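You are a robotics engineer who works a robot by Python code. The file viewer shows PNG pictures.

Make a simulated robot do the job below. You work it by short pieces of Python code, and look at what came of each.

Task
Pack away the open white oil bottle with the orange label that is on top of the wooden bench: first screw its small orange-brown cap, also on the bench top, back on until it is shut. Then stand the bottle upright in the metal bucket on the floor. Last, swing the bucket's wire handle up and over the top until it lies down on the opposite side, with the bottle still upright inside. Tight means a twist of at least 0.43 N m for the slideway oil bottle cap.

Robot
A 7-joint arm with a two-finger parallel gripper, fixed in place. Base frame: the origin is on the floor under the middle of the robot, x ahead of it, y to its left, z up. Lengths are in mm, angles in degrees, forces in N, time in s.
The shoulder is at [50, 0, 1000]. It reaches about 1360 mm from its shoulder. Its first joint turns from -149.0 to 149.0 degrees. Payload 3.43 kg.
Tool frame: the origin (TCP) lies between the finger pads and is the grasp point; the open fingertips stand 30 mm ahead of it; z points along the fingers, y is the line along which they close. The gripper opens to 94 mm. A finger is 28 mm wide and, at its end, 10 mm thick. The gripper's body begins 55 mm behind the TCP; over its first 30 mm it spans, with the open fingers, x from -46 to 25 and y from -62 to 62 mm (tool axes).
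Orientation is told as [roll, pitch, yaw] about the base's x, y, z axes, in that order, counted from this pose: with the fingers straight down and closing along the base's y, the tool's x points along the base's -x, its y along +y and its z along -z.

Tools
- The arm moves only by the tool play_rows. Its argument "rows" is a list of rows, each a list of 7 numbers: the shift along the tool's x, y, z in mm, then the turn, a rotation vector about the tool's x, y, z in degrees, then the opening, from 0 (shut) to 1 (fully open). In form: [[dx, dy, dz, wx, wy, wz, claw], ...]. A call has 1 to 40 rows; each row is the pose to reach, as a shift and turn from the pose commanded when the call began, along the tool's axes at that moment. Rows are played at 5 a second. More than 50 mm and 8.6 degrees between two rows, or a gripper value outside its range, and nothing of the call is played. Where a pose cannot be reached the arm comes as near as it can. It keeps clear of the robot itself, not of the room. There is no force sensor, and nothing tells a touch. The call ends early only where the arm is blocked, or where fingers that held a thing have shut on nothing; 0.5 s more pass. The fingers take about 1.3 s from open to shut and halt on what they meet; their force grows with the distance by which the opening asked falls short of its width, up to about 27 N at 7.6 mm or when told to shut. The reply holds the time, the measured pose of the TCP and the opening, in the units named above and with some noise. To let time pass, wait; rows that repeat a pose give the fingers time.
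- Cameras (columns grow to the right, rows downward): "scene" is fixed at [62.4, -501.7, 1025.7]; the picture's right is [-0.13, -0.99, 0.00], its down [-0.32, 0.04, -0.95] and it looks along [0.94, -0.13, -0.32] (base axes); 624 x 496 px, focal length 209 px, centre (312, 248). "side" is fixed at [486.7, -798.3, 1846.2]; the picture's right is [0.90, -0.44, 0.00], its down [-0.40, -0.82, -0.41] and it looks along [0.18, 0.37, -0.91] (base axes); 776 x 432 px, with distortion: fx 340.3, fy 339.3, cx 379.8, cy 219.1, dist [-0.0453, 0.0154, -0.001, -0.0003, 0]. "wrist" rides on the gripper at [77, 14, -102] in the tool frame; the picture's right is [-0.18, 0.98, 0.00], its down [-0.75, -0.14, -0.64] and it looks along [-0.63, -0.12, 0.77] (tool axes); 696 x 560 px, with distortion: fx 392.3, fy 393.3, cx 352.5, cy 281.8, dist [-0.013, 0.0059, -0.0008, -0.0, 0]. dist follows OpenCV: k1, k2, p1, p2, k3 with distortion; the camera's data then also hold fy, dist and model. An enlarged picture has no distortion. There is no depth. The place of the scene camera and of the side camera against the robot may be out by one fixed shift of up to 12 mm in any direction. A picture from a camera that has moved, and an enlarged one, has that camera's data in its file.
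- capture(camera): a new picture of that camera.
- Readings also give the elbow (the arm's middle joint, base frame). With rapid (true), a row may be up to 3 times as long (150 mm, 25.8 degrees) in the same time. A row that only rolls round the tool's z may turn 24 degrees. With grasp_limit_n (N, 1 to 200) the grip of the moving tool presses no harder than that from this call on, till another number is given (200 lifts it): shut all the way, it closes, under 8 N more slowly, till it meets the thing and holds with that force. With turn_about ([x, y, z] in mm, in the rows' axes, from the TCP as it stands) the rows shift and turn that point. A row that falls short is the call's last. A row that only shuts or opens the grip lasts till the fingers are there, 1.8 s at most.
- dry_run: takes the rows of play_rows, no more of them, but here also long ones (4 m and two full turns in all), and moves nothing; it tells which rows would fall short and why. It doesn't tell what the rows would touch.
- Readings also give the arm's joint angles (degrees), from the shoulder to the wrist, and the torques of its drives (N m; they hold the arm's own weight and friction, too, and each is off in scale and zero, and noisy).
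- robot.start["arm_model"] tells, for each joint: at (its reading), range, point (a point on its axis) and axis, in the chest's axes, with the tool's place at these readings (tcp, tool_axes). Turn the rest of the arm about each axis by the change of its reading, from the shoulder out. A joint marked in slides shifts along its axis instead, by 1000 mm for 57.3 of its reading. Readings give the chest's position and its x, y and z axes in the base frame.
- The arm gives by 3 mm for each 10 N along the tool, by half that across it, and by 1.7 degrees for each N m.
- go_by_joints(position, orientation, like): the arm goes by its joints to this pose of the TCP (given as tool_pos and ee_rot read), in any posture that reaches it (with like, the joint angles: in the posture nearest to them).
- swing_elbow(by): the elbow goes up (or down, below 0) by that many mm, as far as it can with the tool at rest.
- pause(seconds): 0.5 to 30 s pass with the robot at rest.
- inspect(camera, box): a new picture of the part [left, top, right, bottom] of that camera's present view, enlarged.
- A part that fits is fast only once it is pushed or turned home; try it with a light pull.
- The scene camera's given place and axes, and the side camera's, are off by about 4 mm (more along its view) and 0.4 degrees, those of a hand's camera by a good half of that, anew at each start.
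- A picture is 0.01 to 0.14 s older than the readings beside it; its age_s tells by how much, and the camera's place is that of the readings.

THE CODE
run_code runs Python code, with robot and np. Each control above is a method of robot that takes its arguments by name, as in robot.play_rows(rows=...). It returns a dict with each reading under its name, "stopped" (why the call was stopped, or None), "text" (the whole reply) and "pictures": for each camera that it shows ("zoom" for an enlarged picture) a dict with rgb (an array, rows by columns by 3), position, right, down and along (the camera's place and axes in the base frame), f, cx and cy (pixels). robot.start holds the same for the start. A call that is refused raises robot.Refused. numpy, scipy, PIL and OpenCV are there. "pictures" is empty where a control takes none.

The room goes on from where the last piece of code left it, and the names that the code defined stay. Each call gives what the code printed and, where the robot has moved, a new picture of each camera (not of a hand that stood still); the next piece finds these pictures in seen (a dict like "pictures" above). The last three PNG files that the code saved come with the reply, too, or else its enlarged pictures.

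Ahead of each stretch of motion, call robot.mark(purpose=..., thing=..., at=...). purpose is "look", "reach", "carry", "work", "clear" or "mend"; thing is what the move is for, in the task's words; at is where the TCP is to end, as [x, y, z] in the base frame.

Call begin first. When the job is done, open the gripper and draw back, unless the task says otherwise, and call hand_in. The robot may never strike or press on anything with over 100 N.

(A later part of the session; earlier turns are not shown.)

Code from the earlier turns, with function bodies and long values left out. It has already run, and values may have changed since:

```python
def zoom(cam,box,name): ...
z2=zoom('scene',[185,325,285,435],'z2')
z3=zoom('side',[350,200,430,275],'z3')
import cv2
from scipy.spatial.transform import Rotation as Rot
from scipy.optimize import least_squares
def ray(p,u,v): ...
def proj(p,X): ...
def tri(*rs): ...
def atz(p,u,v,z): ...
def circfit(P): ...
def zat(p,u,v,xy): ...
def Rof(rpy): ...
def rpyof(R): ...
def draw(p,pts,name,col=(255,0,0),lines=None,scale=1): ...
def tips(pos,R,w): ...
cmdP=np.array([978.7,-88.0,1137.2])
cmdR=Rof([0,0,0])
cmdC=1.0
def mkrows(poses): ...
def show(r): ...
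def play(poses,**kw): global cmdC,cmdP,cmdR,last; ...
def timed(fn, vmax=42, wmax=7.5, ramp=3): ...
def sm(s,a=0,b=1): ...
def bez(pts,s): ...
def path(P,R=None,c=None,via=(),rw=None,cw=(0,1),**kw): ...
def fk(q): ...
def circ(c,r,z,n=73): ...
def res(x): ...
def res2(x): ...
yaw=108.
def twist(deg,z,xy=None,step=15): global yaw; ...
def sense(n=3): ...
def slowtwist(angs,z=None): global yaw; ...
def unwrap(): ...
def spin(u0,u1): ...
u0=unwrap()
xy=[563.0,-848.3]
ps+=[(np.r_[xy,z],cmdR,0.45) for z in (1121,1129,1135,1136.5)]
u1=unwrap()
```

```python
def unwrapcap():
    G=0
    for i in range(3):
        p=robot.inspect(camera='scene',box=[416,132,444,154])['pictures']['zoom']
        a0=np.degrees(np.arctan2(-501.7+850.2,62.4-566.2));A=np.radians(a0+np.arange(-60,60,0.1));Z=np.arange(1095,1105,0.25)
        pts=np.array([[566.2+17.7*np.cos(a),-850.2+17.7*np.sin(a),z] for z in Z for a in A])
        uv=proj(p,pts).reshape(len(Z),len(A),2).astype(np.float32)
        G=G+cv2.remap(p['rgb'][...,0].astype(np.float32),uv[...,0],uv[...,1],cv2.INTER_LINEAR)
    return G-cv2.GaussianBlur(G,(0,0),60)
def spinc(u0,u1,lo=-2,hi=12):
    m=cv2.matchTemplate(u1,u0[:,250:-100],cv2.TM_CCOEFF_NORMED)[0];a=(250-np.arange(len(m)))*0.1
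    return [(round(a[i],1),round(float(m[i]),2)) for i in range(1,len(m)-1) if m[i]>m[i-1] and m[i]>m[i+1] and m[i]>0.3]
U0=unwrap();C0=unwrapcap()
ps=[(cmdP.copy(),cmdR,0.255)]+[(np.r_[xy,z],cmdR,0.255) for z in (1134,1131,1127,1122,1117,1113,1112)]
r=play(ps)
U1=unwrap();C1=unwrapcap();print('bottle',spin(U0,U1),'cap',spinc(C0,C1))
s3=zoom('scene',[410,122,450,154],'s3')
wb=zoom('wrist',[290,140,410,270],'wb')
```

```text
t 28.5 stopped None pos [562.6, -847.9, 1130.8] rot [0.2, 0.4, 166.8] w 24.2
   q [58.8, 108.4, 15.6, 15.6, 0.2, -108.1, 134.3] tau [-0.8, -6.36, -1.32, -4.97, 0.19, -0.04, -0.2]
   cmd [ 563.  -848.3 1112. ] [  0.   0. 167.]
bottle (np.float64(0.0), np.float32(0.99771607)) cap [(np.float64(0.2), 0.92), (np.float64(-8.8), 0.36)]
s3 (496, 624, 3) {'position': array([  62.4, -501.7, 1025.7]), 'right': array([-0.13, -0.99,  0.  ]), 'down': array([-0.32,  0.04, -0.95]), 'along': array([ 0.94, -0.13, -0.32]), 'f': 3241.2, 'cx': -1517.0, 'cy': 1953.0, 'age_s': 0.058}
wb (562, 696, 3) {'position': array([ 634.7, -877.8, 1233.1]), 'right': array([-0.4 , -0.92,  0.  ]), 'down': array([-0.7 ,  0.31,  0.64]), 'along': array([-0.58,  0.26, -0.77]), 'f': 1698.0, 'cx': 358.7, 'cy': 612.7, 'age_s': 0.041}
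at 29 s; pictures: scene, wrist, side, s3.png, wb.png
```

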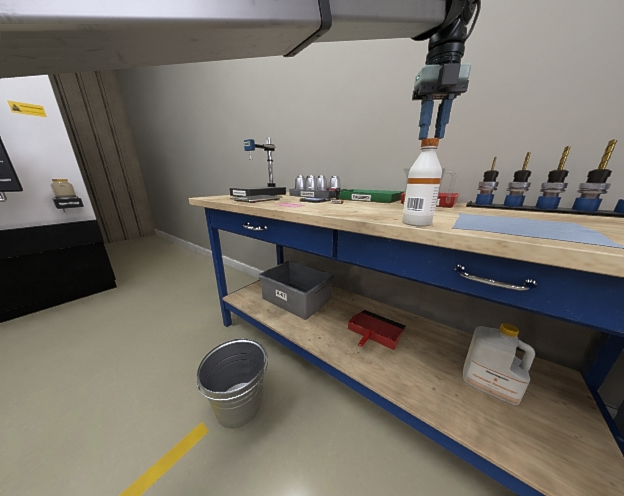

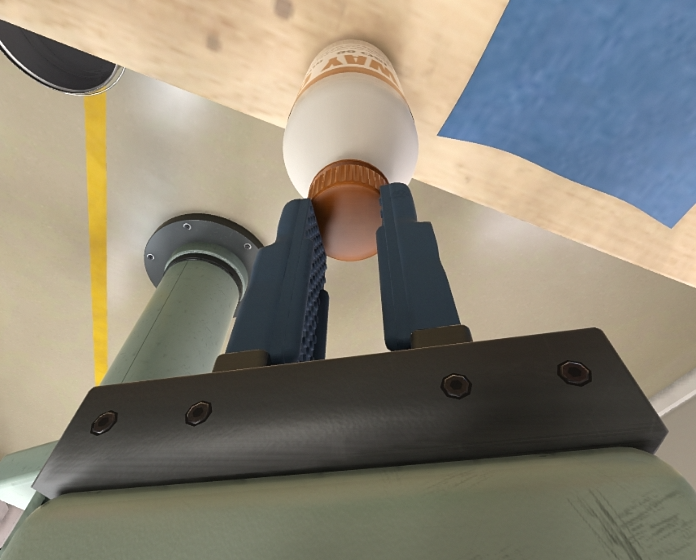

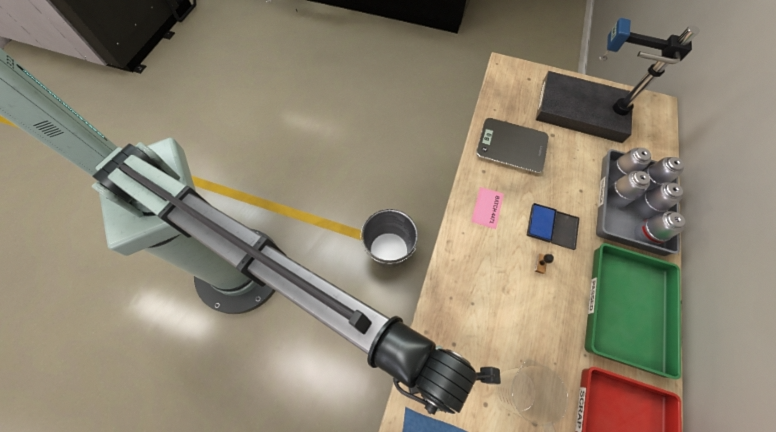

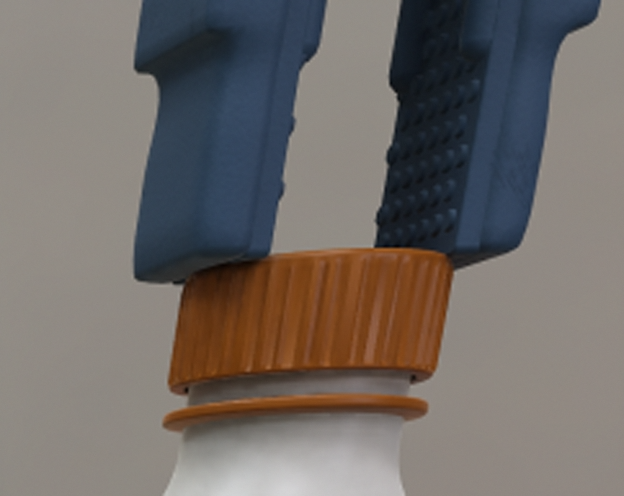

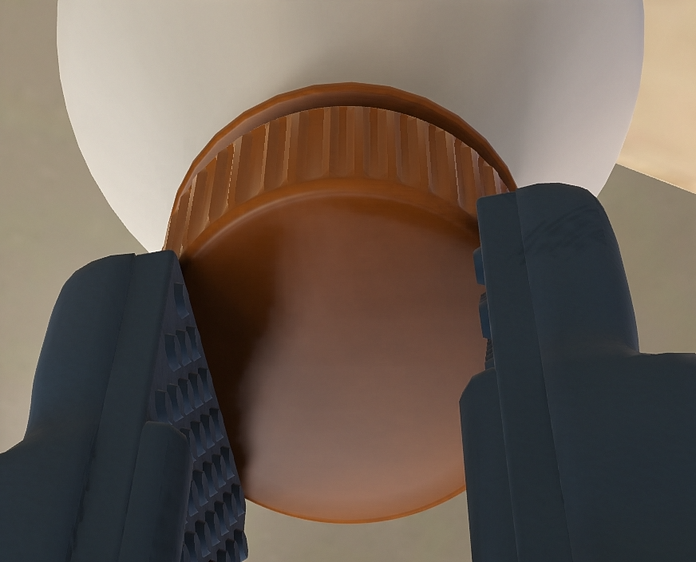

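```python
r=slowtwist([0,0,0.5,2,4,6,7.6,8.6,9.3,9.8,10],z=1107.5)
U2=unwrap();C2=unwrapcap();print('bottle',spin(U1,U2),'cap',spinc(C1,C2))
s3=zoom('scene',[410,122,450,154],'s3')
wb=zoom('wrist',[290,140,410,270],'wb')
```

```text
t 30.8 stopped None pos [562.1, -847.6, 1130.7] rot [0.4, 0.4, 158.0] w 24.3
   q [58.8, 108.4, 15.6, 15.6, -0.1, -108.0, 143.2] tau [-0.57, -16.0, -3.11, -7.63, 0.05, 0.13, 0.32]
   cmd [ 563.  -848.3 1107.5] [  0.   0. 157.]
lag 1.1
bottle (np.float64(3.8000000000000003), np.float32(0.9702336)) cap [(np.float64(17.8), 0.39), (np.float64(8.6), 0.86), (np.float64(-0.4), 0.4)]
s3 (496, 624, 3) {'position': array([  62.4, -501.7, 1025.7]), 'right': array([-0.13, -0.99,  0.  ]), 'down': array([-0.32,  0.04, -0.95]), 'along': array([ 0.94, -0.13, -0.32]), 'f': 3241.2, 'cx': -1517.0, 'cy': 1953.0, 'age_s': 0.094}
wb (562, 696, 3) {'position': array([ 628.4, -887.5, 1233.2]), 'right': array([-0.54, -0.84,  0.  ]), 'down': array([-0.65,  0.42,  0.64]), 'along': array([-0.54,  0.34, -0.77]), 'f': 1698.0, 'cx': 358.7, 'cy': 612.7, 'age_s': 0.044}
at 31 s; pictures: scene, wrist, side, s3.png, wb.png
```

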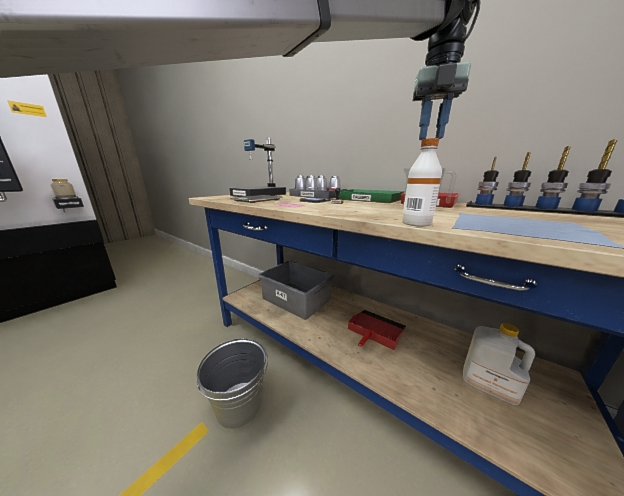

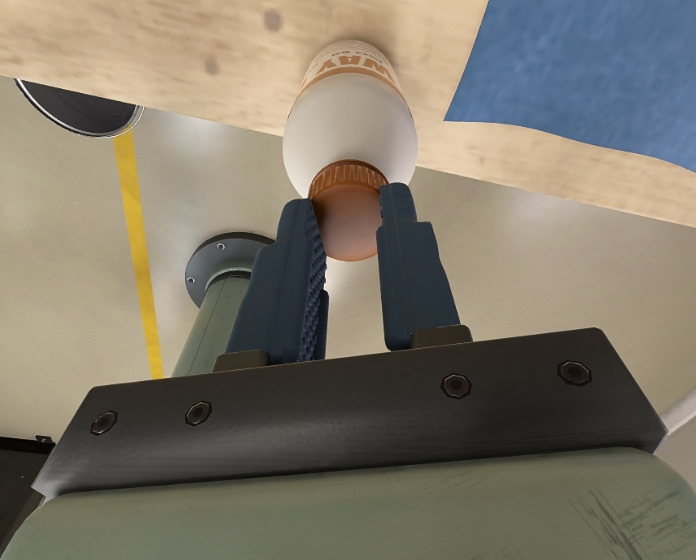

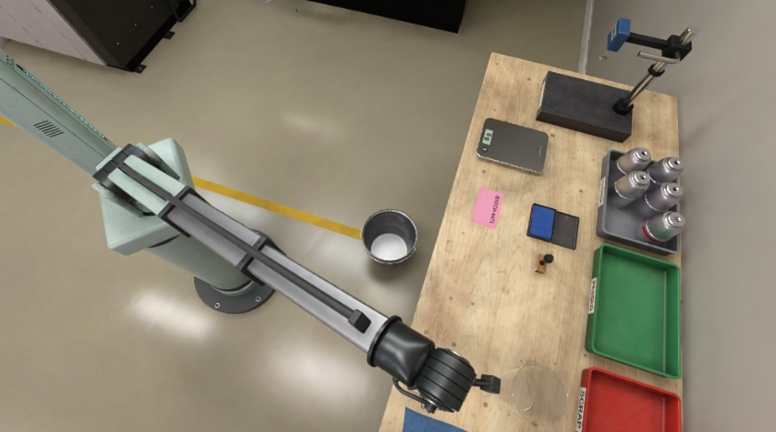

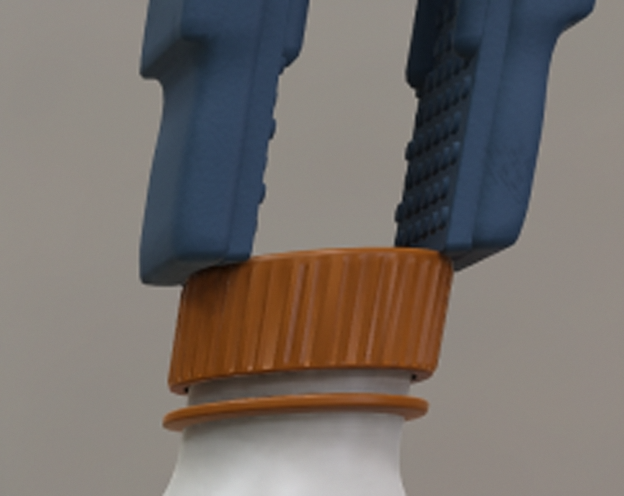

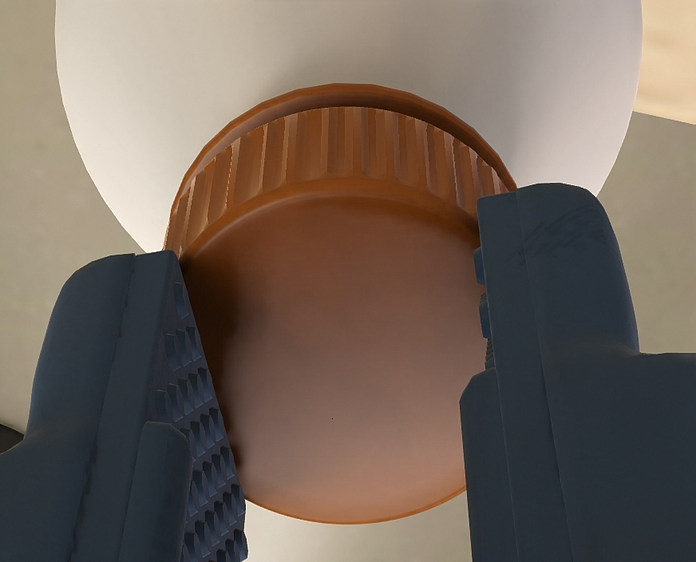

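```python
r=slowtwist([0,0,0.5,2,4,5.6,6.6,7.3,7.8,8],z=1101.5)
U3=unwrap();C3=unwrapcap();print('bottle',spin(U2,U3),'cap',spinc(C2,C3))
s3=zoom('scene',[410,122,450,154],'s3')
wb=zoom('wrist',[290,140,410,270],'wb')
```

```text
t 31.6 stopped stopped in row 2: the arm was blocked; the commanded pose is now the measured one pos [563.2, -848.6, 1131.1] rot [0.2, 0.4, 158.1] w 24.3
   q [58.8, 108.5, 15.6, 15.6, 0.0, -108.0, 143.1] tau [-0.46, 26.35, 9.4, 6.02, 0.16, 0.15, -0.12]
   cmd [ 563.  -848.3 1101.5] [  0.   0. 149.]
clock: 31.6
tool_pos: [563.2, -848.6, 1131.1]
ee_rot: [0.2, 0.4, 158.1]
width: 24.3
joint angles: [58.8, 108.5, 15.6, 15.6, 0.0, -108.0, 143.1]
joint torques: [-0.46, 26.35, 9.4, 6.02, 0.16, 0.15, -0.12]
elbow: [512.4, -766.3, 1300.4]
joints allow a turn about the tool's z of: [20.0, -310.0]
chest position: [0.1, -0.3, 1000.1]
chest axes: [[1.0, 0.0, 0.0001], [0.0, 1.0, -0.0002], [-0.0001, 0.0002, 1.0]]
stopped in row 2: the arm was blocked; the commanded pose is now the measured one
lag 9.200000000000022
bottle (np.float64(0.1), np.float32(0.98850787)) cap [(np.float64(8.7), 0.32), (np.float64(-0.5), 0.94), (np.float64(-9.7), 0.34)]
s3 (496, 624, 3) {'position': array([  62.4, -501.7, 1025.7]), 'right': array([-0.13, -0.99,  0.  ]), 'down': array([-0.32,  0.04, -0.95]), 'along': array([ 0.94, -0.13, -0.32]), 'f': 3241.2, 'cx': -1517.0, 'cy': 1953.0, 'age_s': 0.055}
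wb (562, 696, 3) {'position': array([ 628. , -888.3, 1232.7]), 'right': array([-0.54, -0.84,  0.  ]), 'down': array([-0.65,  0.42,  0.64]), 'along': array([-0.54,  0.34, -0.77]), 'f': 1698.0, 'cx': 358.7, 'cy': 612.7, 'age_s': 0.038}
at 32 s; pictures: scene, wrist, side, s3.png, wb.png
```

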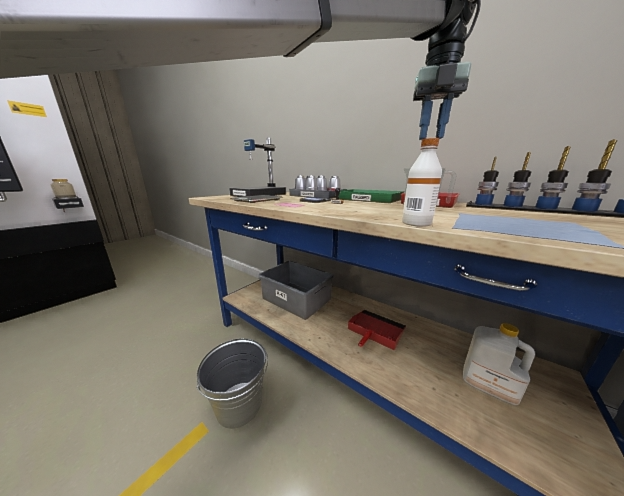

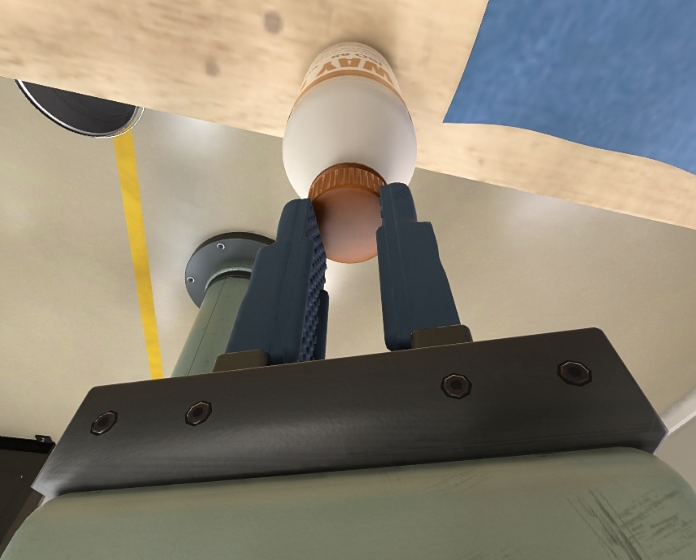

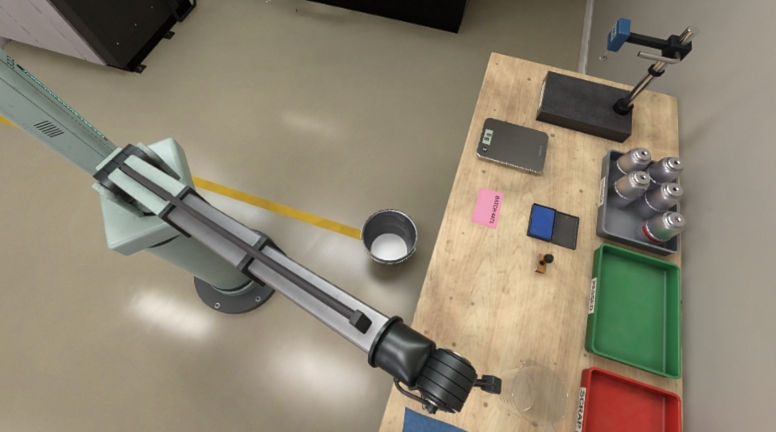

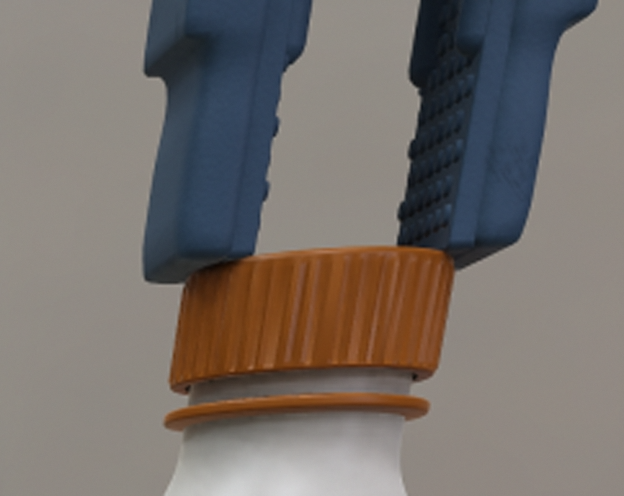

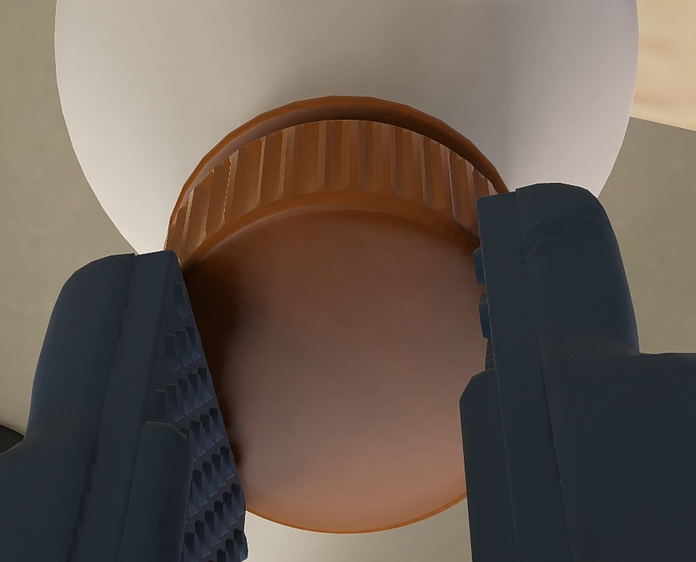

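```python
cmdP=np.array([563.2,-849.0,1130.9]);cmdR=Rof([0.3,0.35,158.2]);Rb=cmdR.copy();Pb=cmdP.copy()
seq=[(4,0),(11,0),(17,0),(21,0),(22.5,0),(22.5,0),(22.5,12),(22.5,14),(22.5,15),(22.5,15.6),(22.5,16)]
r=play([(Pb-[0,0,d],Rb@Rot.from_euler('z',a,degrees=True).as_matrix(),0.255) for d,a in seq])
U4=unwrap();C4=unwrapcap();print('bottle',spin(U3,U4),'cap',spinc(C3,C4))
s3=zoom('scene',[410,122,450,154],'s3')
wb=zoom('wrist',[290,140,410,270],'wb')
```

```text
t 33.1 stopped stopped in row 6: the arm was blocked; the commanded pose is now the measured one pos [564.1, -849.2, 1131.9] rot [0.2, 0.4, 158.0] w 24.2
   q [58.8, 108.5, 15.6, 15.6, 0.0, -108.0, 143.3] tau [-0.25, 24.61, 8.26, 4.38, 0.16, 0.1, -0.15]
   cmd [ 563.2 -849.  1108.4] [  0.19   0.42 142.2 ]
clock: 33.1
tool_pos: [564.1, -849.2, 1131.9]
ee_rot: [0.2, 0.4, 158.0]
width: 24.2
joint angles: [58.8, 108.5, 15.6, 15.6, 0.0, -108.0, 143.3]
joint torques: [-0.25, 24.61, 8.26, 4.38, 0.16, 0.1, -0.15]
elbow: [514.8, -767.2, 1301.1]
joints allow a turn about the tool's z of: [30.0, -310.0]
chest position: [0.1, -0.3, 1000.1]
chest axes: [[1.0, 0.0, 0.0001], [0.0, 1.0, -0.0002], [-0.0001, 0.0002, 1.0]]
stopped in row 6: the arm was blocked; the commanded pose is now the measured one
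bottle (np.float64(0.0), np.float32(0.99630785)) cap [(np.float64(9.7), 0.31), (np.float64(0.5), 0.94), (np.float64(-8.6), 0.33)]
s3 (496, 624, 3) {'position': array([  62.4, -501.7, 1025.7]), 'right': array([-0.13, -0.99,  0.  ]), 'down': array([-0.32,  0.04, -0.95]), 'along': array([ 0.94, -0.13, -0.32]), 'f': 3241.2, 'cx': -1517.0, 'cy': 1953.0, 'age_s': 0.063}
wb (562, 696, 3) {'position': array([ 630.7, -890.2, 1232.8]), 'right': array([-0.54, -0.84,  0.  ]), 'down': array([-0.65,  0.42,  0.64]), 'along': array([-0.54,  0.34, -0.77]), 'f': 1698.0, 'cx': 358.7, 'cy': 612.7, 'age_s': 0.046}
at 33 s; pictures: scene, wrist, side, s3.png, wb.png
```

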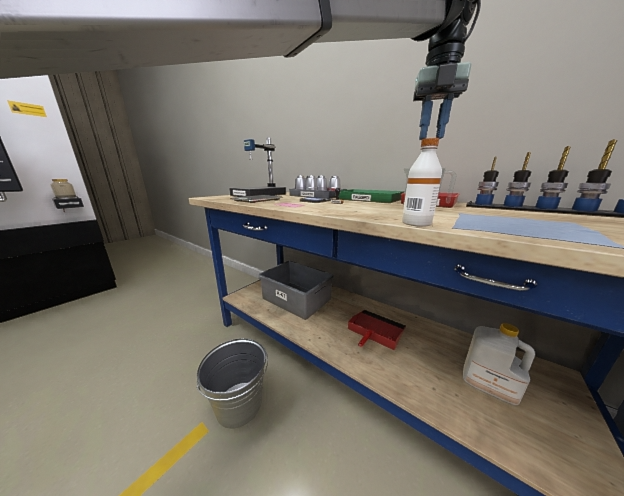

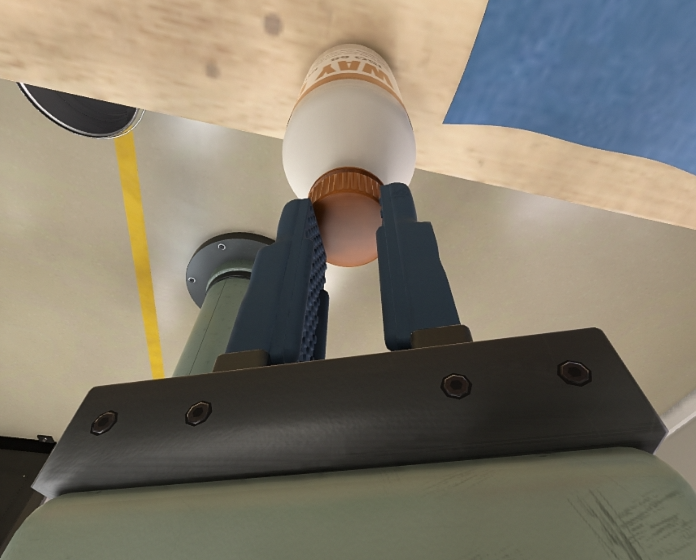

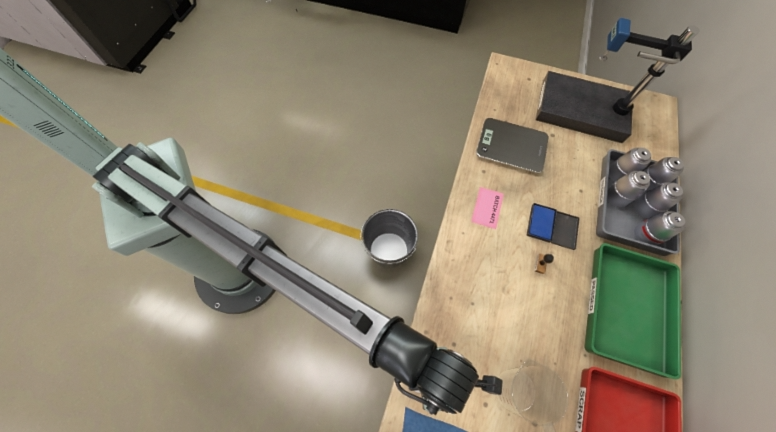

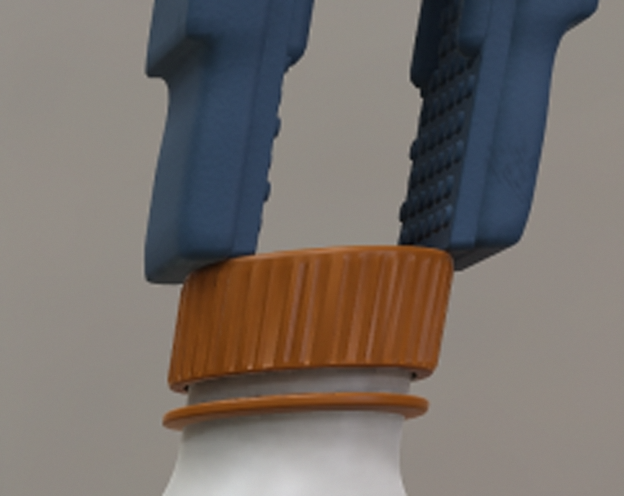

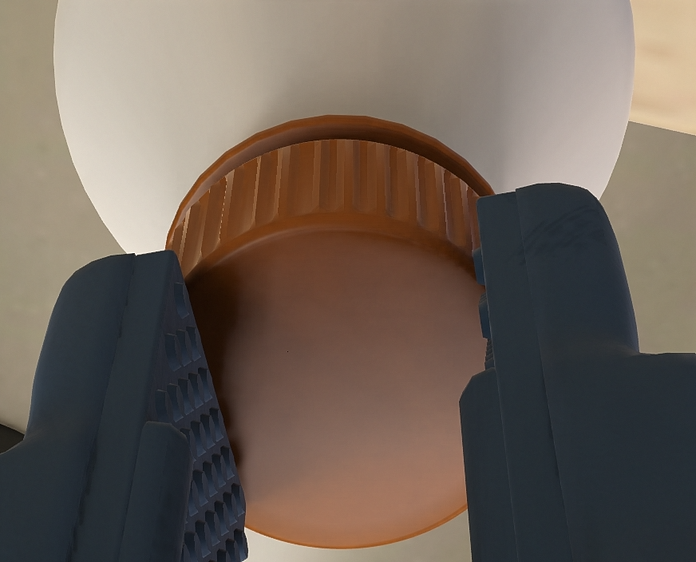

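```python
OFF=np.array([1.0,-2.5,7.5])
def cor(p):
    q=dict(p);q['position']=np.array(p['position'])-OFF;return q
def dcurve(p,L,pts):
    uv=proj(p,L);out=[]
    for q in pts:
        a=uv[:-1];b=uv[1:];t=np.clip(((q-a)*(b-a)).sum(1)/(((b-a)**2).sum(1)+1e-12),0,1);d=a+(b-a)*t[:,None]-q
        n=np.linalg.norm(d,axis=1);i=n.argmin();e=(b-a)[i];out.append(n[i]*np.sign(e[0]*d[i,1]-e[1]*d[i,0]))
    return np.array(out)
Z2,Z3=cor(z2),cor(z3)
r3=np.array([(229,205),(388,52),(548,200),(390,350)],float);r2=np.array([(141,235),(360,62),(451,145),(240,312)],float)
s=least_squares(lambda x:np.r_[dcurve(Z3,circ(x[:2],x[2],x[3],361),r3),dcurve(Z2,circ(x[:2],x[2],x[3],361),r2)],[805,-255,140,250]);print('rim',s.x,s.fun);RIM=s.x
b3=np.array([(277,285),(378,194),(485,290),(310,222),(455,225)],float);b2=np.array([(272,300),(310,274),(365,262)],float)
s=least_squares(lambda x:np.r_[dcurve(Z3,circ(x[:2],x[2],x[3],361),b3),dcurve(Z2,circ(x[:2],x[2],x[3],361),b2)],[805,-255,100,5]);print('bottom',s.x,s.fun)
h3=np.array([(230,155),(222,180),(219,205),(220,235),(228,262),(240,287),(256,311),(278,331),(302,347),(330,360),(360,366),(390,368),(420,364),(450,356),(475,343),(497,327),(517,308)],float)
h2=np.array([(148,292),(165,311),(188,326),(215,334),(245,337),(278,334),(310,327),(343,314),(375,294),(403,272),(426,248),(443,222),(455,195),(460,168),(458,140),(452,120)],float)
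def handle(x,th=None,n=181):
    c=np.array(x[:3]);az=np.radians(x[3]);th=np.radians(x[4] if th is None else th)
    u=np.array([np.cos(az),np.sin(az),0]);ax=np.array([-u[1],u[0],0]);d=u*np.cos(th)+np.array([0,0,1])*np.sin(th)
    t=np.linspace(0,np.pi,n);return c+np.outer(np.cos(t),ax)*x[5]+np.outer(np.sin(t),d)*x[6]
def rh(x):
    L=handle(x)
    return np.r_[dcurve(Z3,L,h3),dcurve(Z2,L,h2),(proj(Z3,L[[0,-1]])-[(534,283),(241,129)]).ravel(),(proj(Z2,L[[0,-1]])-[(440,101),(142,277)]).ravel()]
s=least_squares(rh,[802,-256,238,214,-10,145,145]);print('handle',s.x,np.abs(s.fun).max());H=s.x
print('apex',handle(H)[90])
e1,e2=np.array([1374.8,32.4]),np.array([428.1,-926.2]);n=(e1-e2)/np.linalg.norm(e1-e2);n=np.array([-n[1],n[0]]);print('bench normal',n,'dist',(RIM[:2]-e2)@n)
```

```text
rim [ 805.38 -252.69  139.73  246.27] [ 2.2   2.64  0.27 -0.99 -2.65 -2.41  1.27 -0.52]
bottom [ 803.93 -256.45  101.54    0.39] [-0.77  0.27 -0.75  1.64  0.56 -2.38 -0.82  1.89]
handle [ 804.   -253.51  230.98  214.56    0.17  146.89  150.1 ] 3.511355458110927
apex [ 680.39 -338.65  231.43]
bench normal [-0.71  0.7 ] dist 204.81963774198087
at 33 s; pictures: none, as the robot has not moved
```

```python
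cmdP=np.array([564.7,-849.5,1130.5]);cmdR=Rof([0.25,0.4,158.1]);cmdC=0.255
robot.mark(purpose='reach',thing='white oil bottle',at=[563,-848.3,1117])
Rn=Rof([0,0,158.1])
ps=[(np.array([564.5,-849.4,1135]),cmdR,0.255),(np.r_[xy,1138],Rn,0.255),(np.r_[xy,1138],Rn,0.5)]
ps+=[(np.r_[xy,z],Rn,0.5) for z in (1133,1125,1119,1117)]+[(np.r_[xy,1117],Rn,0.0)]
r=play(ps)
U5=unwrap();print('bottle',spin(U4,U5))
s3=zoom('scene',[410,126,450,158],'s3')
wb=zoom('wrist',[290,160,410,290],'wb')
```

```text
t 35.8 stopped None pos [563.2, -847.9, 1116.8] rot [0.3, 0.4, 157.9] w 34.7
   q [58.8, 107.7, 15.4, 15.4, 0.0, -107.2, 143.2] tau [-0.22, 33.7, 13.55, 10.76, -0.03, 0.32, -0.19]
   cmd [ 563.  -848.3 1117. ] [  0.    0.  158.1]
bottle (np.float64(-1.0), np.float32(0.883736))
s3 (496, 624, 3) {'position': array([  62.4, -501.7, 1025.7]), 'right': array([-0.13, -0.99,  0.  ]), 'down': array([-0.32,  0.04, -0.95]), 'along': array([ 0.94, -0.13, -0.32]), 'f': 3241.2, 'cx': -1517.0, 'cy': 1891.0, 'age_s': 0.099}
wb (562, 696, 3) {'position': array([ 627.9, -889.5, 1217.8]), 'right': array([-0.54, -0.84,  0.  ]), 'down': array([-0.65,  0.42,  0.64]), 'along': array([-0.54,  0.34, -0.77]), 'f': 1699.1, 'cx': 358.7, 'cy': 526.5, 'age_s': 0.049}
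at 36 s; pictures: scene, wrist, side, s3.png, wb.png
```

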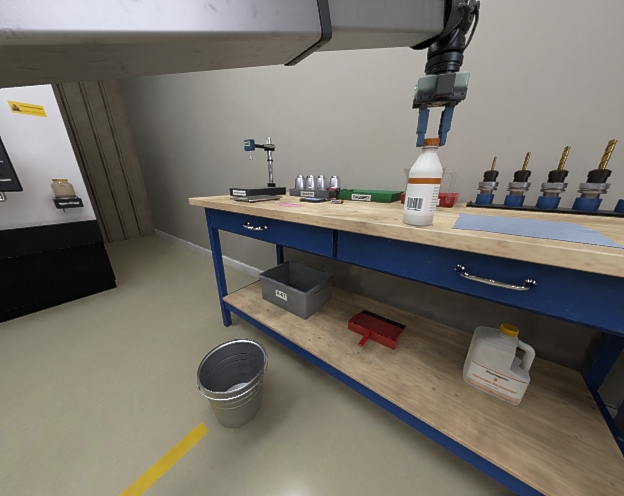

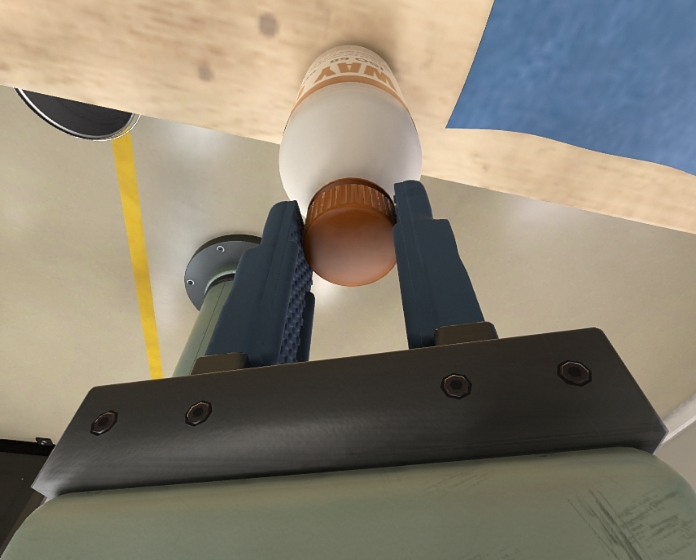

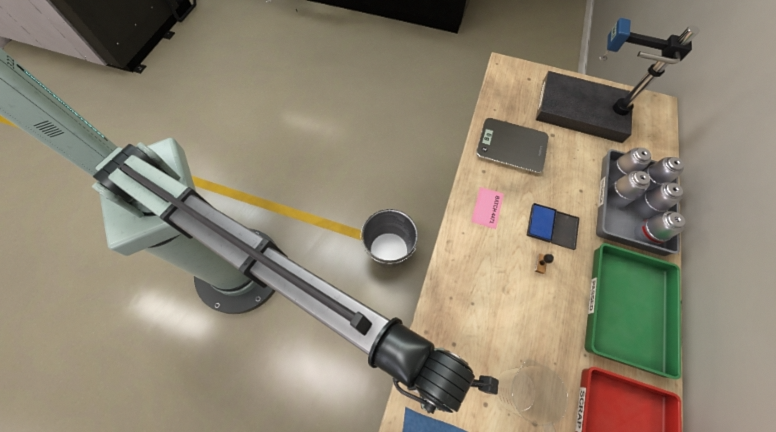

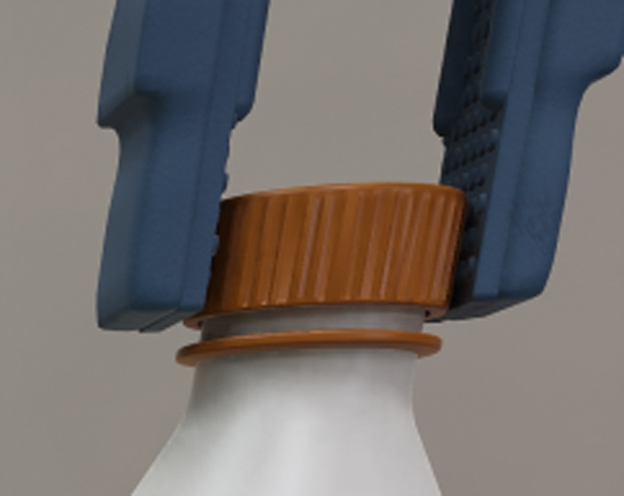

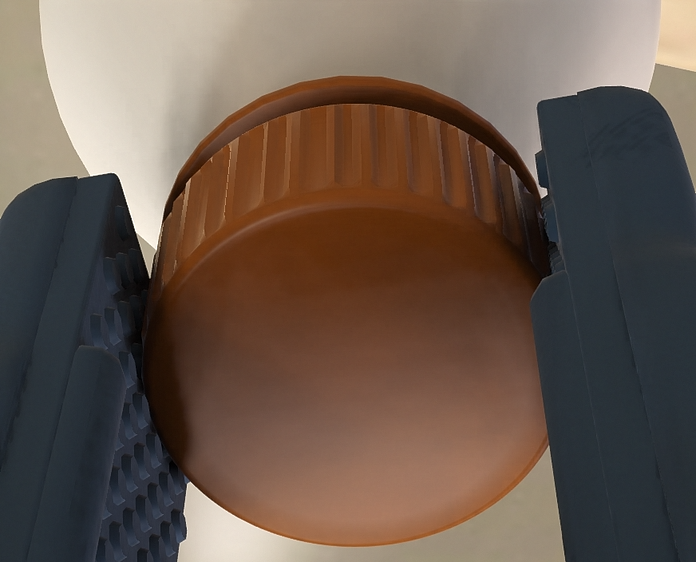

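```python
cmdP=np.array([563.2,-849.0,1117.]);cmdR=Rof([0.35,0.3,158.0])
nb=np.array([-0.7115,0.7027])
ps=path([804.5,-254,490],Rof([0,0,-55.4]),0.0,via=[[563.2,-849,1240],[540,-720,1220],[700,-300,1100],[800,-250,760]],rw=(0.04,1.0),vmax=42,wmax=8,ramp=4)
for P_,R_,c_ in ps[::2]: print(P_,round((P_[:2]-e2)@nb),round(rpyof(R_)[2]))
d=robot.dry_run(rows=mkrows(ps))['text'];print(len(ps),d)
ok=all((P_[2]>1117 and ((P_[:2]-e2)@nb<-30 or P_[2]>1140)) or (P_[:2]-e2)@nb>110 for P_,_,_ in ps)
print(ok)
if ok and 'every row' in d:
    robot.mark(purpose='carry',thing='white oil bottle',at=[804.5,-254,222])
    r=play(ps)
    W1=r['pictures']['wrist']
    s1=zoom('scene',[170,255,290,435],'s1')
    s2=zoom('side',[340,170,450,280],'s2')
```

```text
[ 563.16 -848.75 1125.28] -42 158
[ 562.71 -835.5  1163.81] -32 160
[ 570.17 -771.41 1186.12] 8 173
[ 586.43 -698.15 1174.05] 48 -171
[ 607.56 -625.21 1146.43] 84 -155
[ 631.51 -555.66 1108.37] 116 -140
[ 656.78 -491.63 1062.31] 143 -126
[ 682.57 -433.71 1009.01] 165 -112
[ 708.08 -382.73  948.93] 183 -99
[ 732.45 -339.6   882.56] 196 -87
[ 754.76 -305.11  810.64] 204 -77
[ 774.03 -279.75  734.2 ] 208 -68
[ 789.35 -263.41  654.46] 209 -61
[ 799.82 -255.35  572.69] 207 -57
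[ 803.77 -253.83  514.85] 205 -56
[ 804.5 -254.   490. ] 205 -55
31 every row is in reach
False
at 36 s; pictures: scene, wrist, side
```

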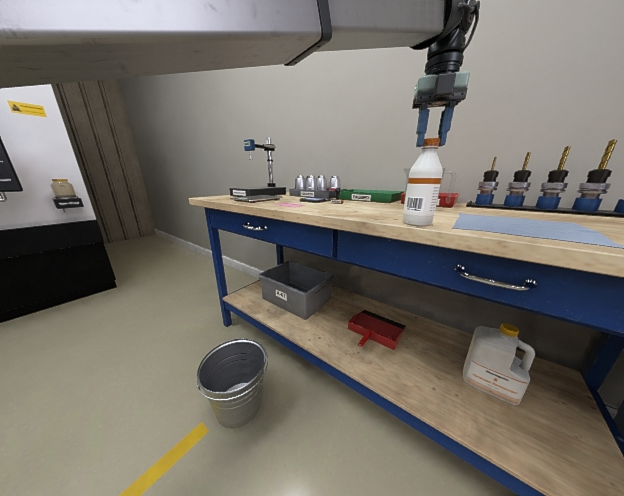

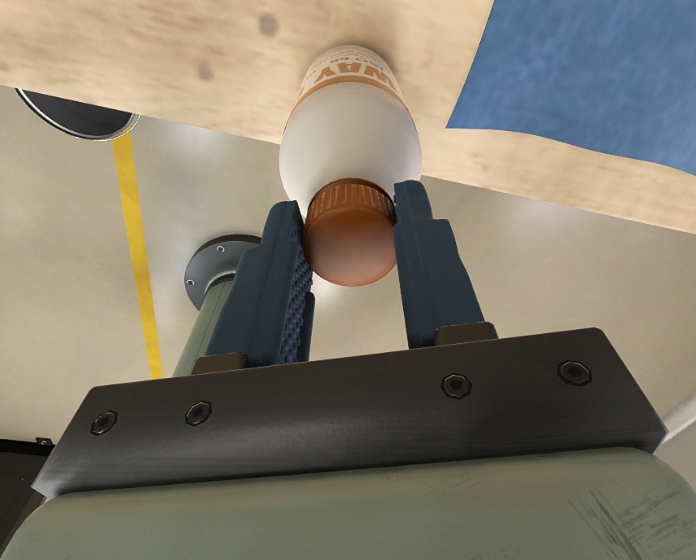

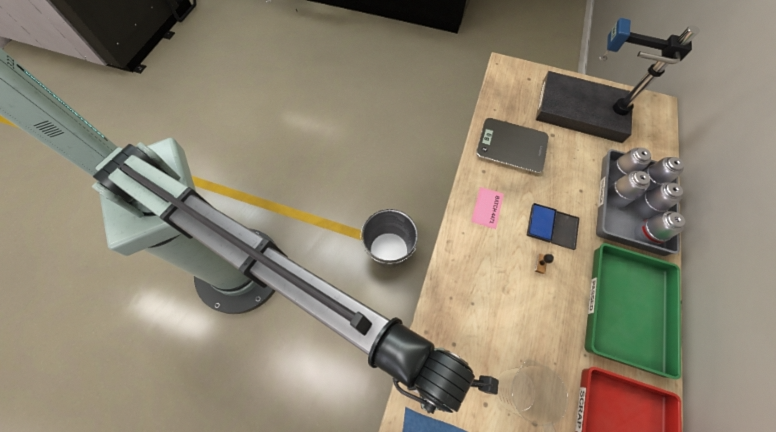

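```python
robot.mark(purpose='carry',thing='white oil bottle',at=[804.5,-254,222])
r=play(ps)
W1=robot.capture(camera='wrist')['pictures']['wrist']
s1=zoom('scene',[170,255,290,435],'s1')
s2=zoom('side',[340,170,450,280],'s2')
```

```text
t 42.3 stopped None pos [802.9, -250.8, 490.3] rot [0.1, 0.4, -55.3] w 34.1
   q [18.4, 68.8, 10.1, 10.1, 0.3, -68.9, 36.9] tau [-0.31, 30.12, -14.28, -10.61, 0.19, 0.35, -0.02]
   cmd [ 804.5 -254.   490. ] [  0.    0.  -55.4]
s1 (496, 624, 3) {'position': array([  62.4, -501.7, 1025.7]), 'right': array([-0.13, -0.99,  0.  ]), 'down': array([-0.32,  0.04, -0.95]), 'along': array([ 0.94, -0.13, -0.32]), 'f': 576.2, 'cx': 538.0, 'cy': -19.3, 'age_s': 0.113}
s2 (436, 776, 3) {'position': array([ 486.7, -798.3, 1846.2]), 'right': array([ 0.9 , -0.44,  0.  ]), 'down': array([-0.4 , -0.82, -0.41]), 'along': array([ 0.18,  0.37, -0.91]), 'f': 1340.5, 'cx': 327.6, 'cy': 194.3, 'age_s': 0.104}
at 42 s; pictures: scene, wrist, side, s1.png, s2.png
```

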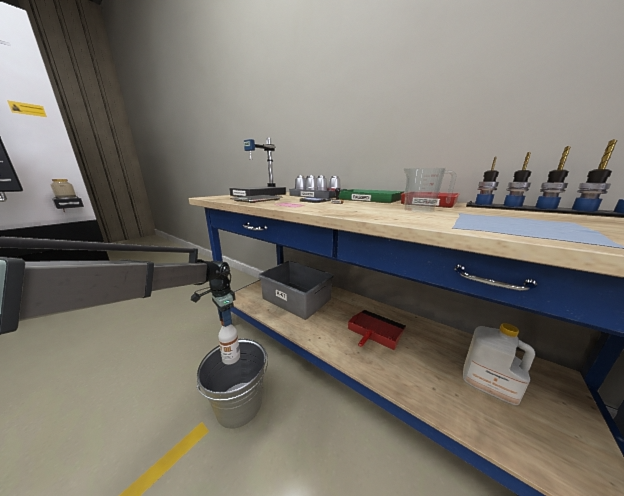

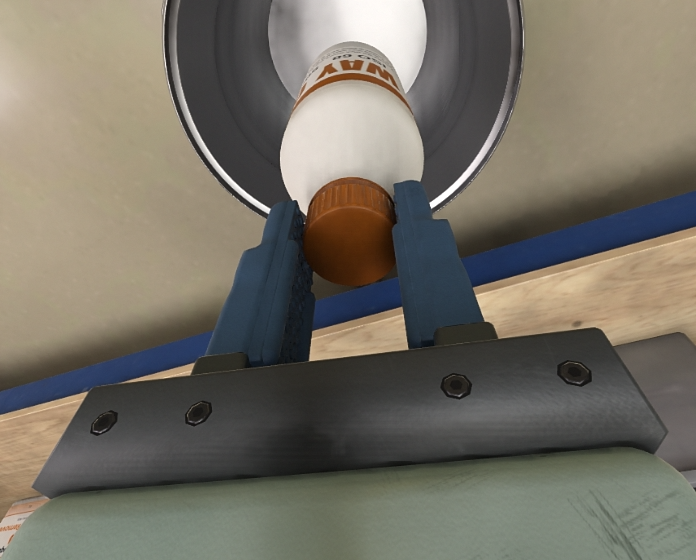

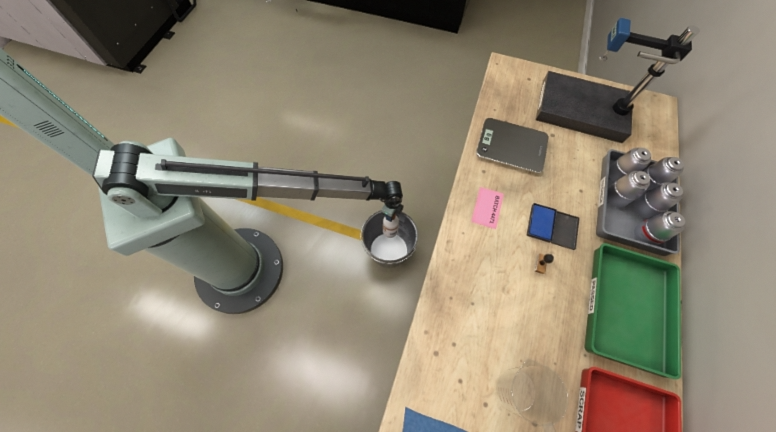

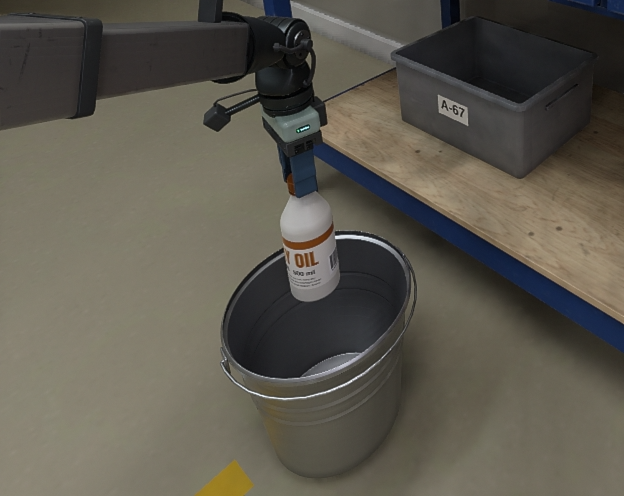

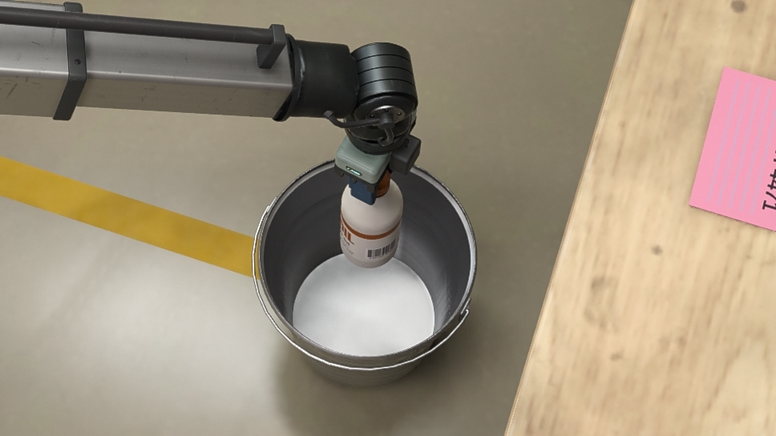

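```python
print(fk(last['joint angles'])[0],rpyof(fk(last['joint angles'])[1]))
wA=zoom('wrist',[400,0,560,220],'wA')
wB=zoom('wrist',[140,0,320,220],'wB')
draw(W1,None,'wC',lines=[circ(RIM[:2],RIM[2],RIM[3]),handle(H),circ([804,-255],101.5,3)],scale=1.6)
```

```text
[ 804.18 -249.89  491.71] [  0.16   0.25 -55.4 ]
wA (562, 696, 3) {'position': array([ 771.9, -179.2,  593.3]), 'right': array([ 0.91,  0.41, -0.  ]), 'down': array([ 0.31, -0.7 ,  0.64]), 'along': array([ 0.26, -0.58, -0.77]), 'f': 998.7, 'cx': 21.8, 'cy': 718.7, 'age_s': 0.03}
wB (562, 696, 3) {'position': array([ 771.9, -179.2,  593.3]), 'right': array([ 0.91,  0.41, -0.  ]), 'down': array([ 0.31, -0.7 ,  0.64]), 'along': array([ 0.26, -0.58, -0.77]), 'f': 998.7, 'cx': 661.3, 'cy': 718.7, 'age_s': 0.03}
at 42 s; pictures: wA.png, wB.png, wC.png
```

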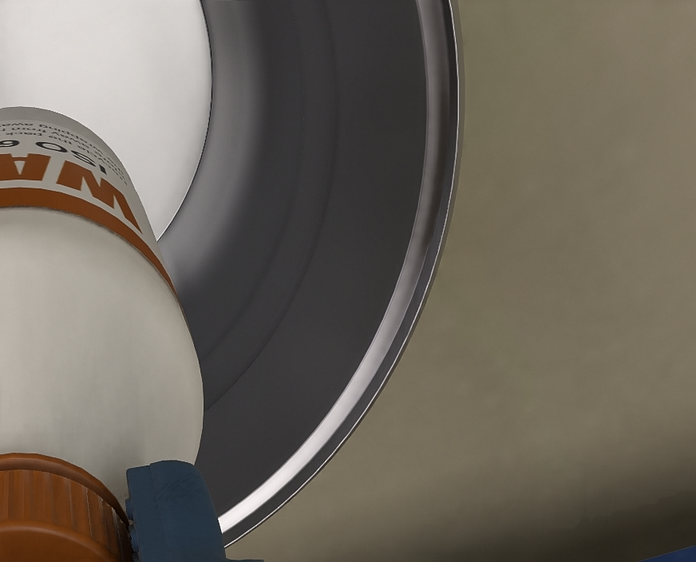

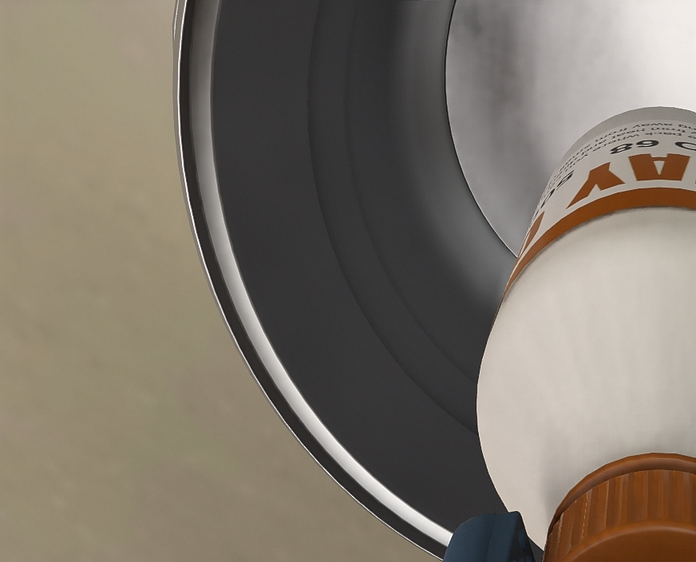

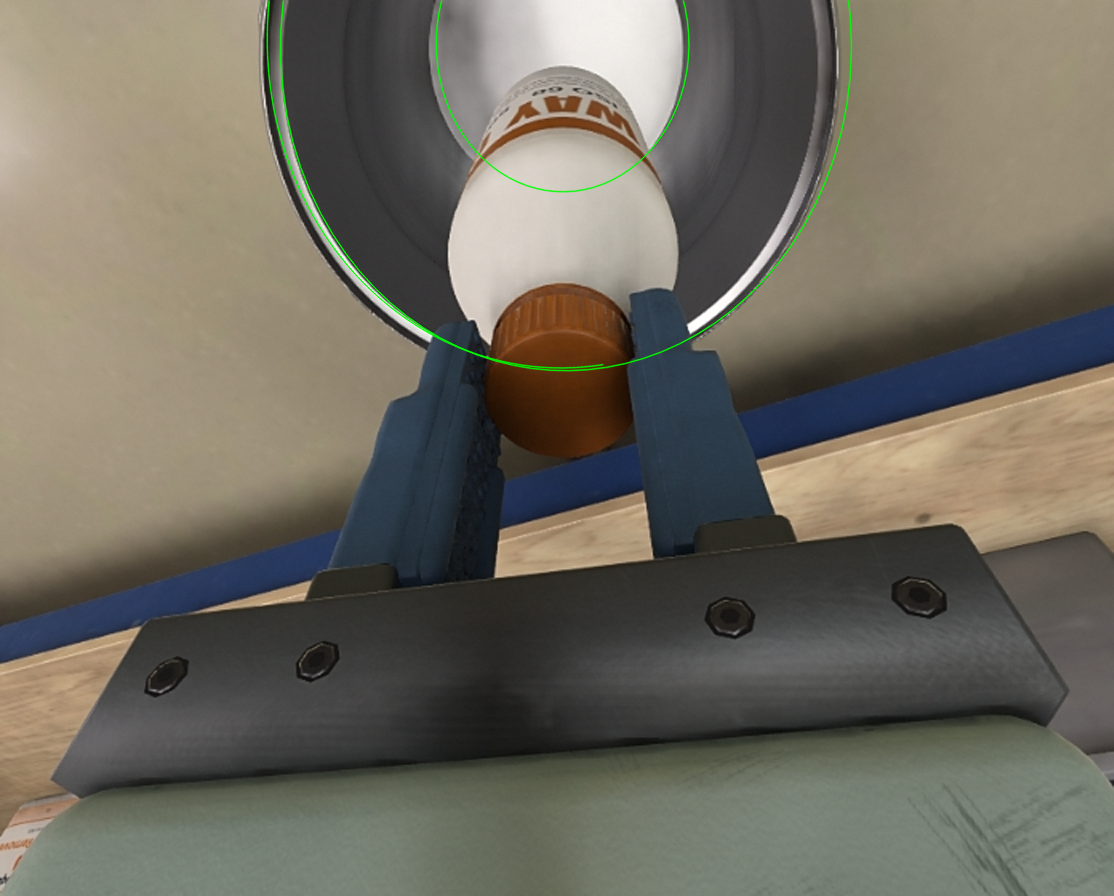

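```python
r=play(path([802,-258,232],Rof([-0.1,-0.3,-55.4]),vmax=40,ramp=3))
W2=robot.capture(camera='wrist')['pictures']['wrist']
w3=zoom('wrist',[190,0,510,220],'w3')
s1=zoom('scene',[185,305,285,415],'s1')
s2=zoom('side',[350,195,430,275],'s2')
```

```text
t 44.7 stopped None pos [798.0, -252.6, 232.6] rot [-0.3, 0.0, -55.3] w 34.1
   q [18.6, 54.4, 13.5, 13.5, -0.3, -54.5, 37.0] tau [-0.5, 30.23, -22.19, -17.6, 0.13, 0.29, -0.21]
   cmd [ 802. -258.  232.] [ -0.1  -0.3 -55.4]
w3 (562, 696, 3) {'position': array([ 768.1, -179.6,  333.5]), 'right': array([ 0.91,  0.41, -0.  ]), 'down': array([ 0.31, -0.7 ,  0.64]), 'along': array([ 0.26, -0.59, -0.77]), 'f': 849.0, 'cx': 353.4, 'cy': 621.1, 'age_s': 0.026}
s1 (496, 624, 3) {'position': array([  62.4, -501.7, 1025.7]), 'right': array([-0.13, -0.99,  0.  ]), 'down': array([-0.32,  0.04, -0.95]), 'along': array([ 0.94, -0.13, -0.32]), 'f': 942.9, 'cx': 659.2, 'cy': -257.0, 'age_s': 0.076}
s2 (436, 776, 3) {'position': array([ 486.7, -798.3, 1846.2]), 'right': array([ 0.9 , -0.44,  0.  ]), 'down': array([-0.4 , -0.82, -0.41]), 'along': array([ 0.18,  0.37, -0.91]), 'f': 1844.6, 'cx': 332.3, 'cy': 131.1, 'age_s': 0.066}
at 45 s; pictures: scene, wrist, side, w3.png, s1.png, s2.png
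```

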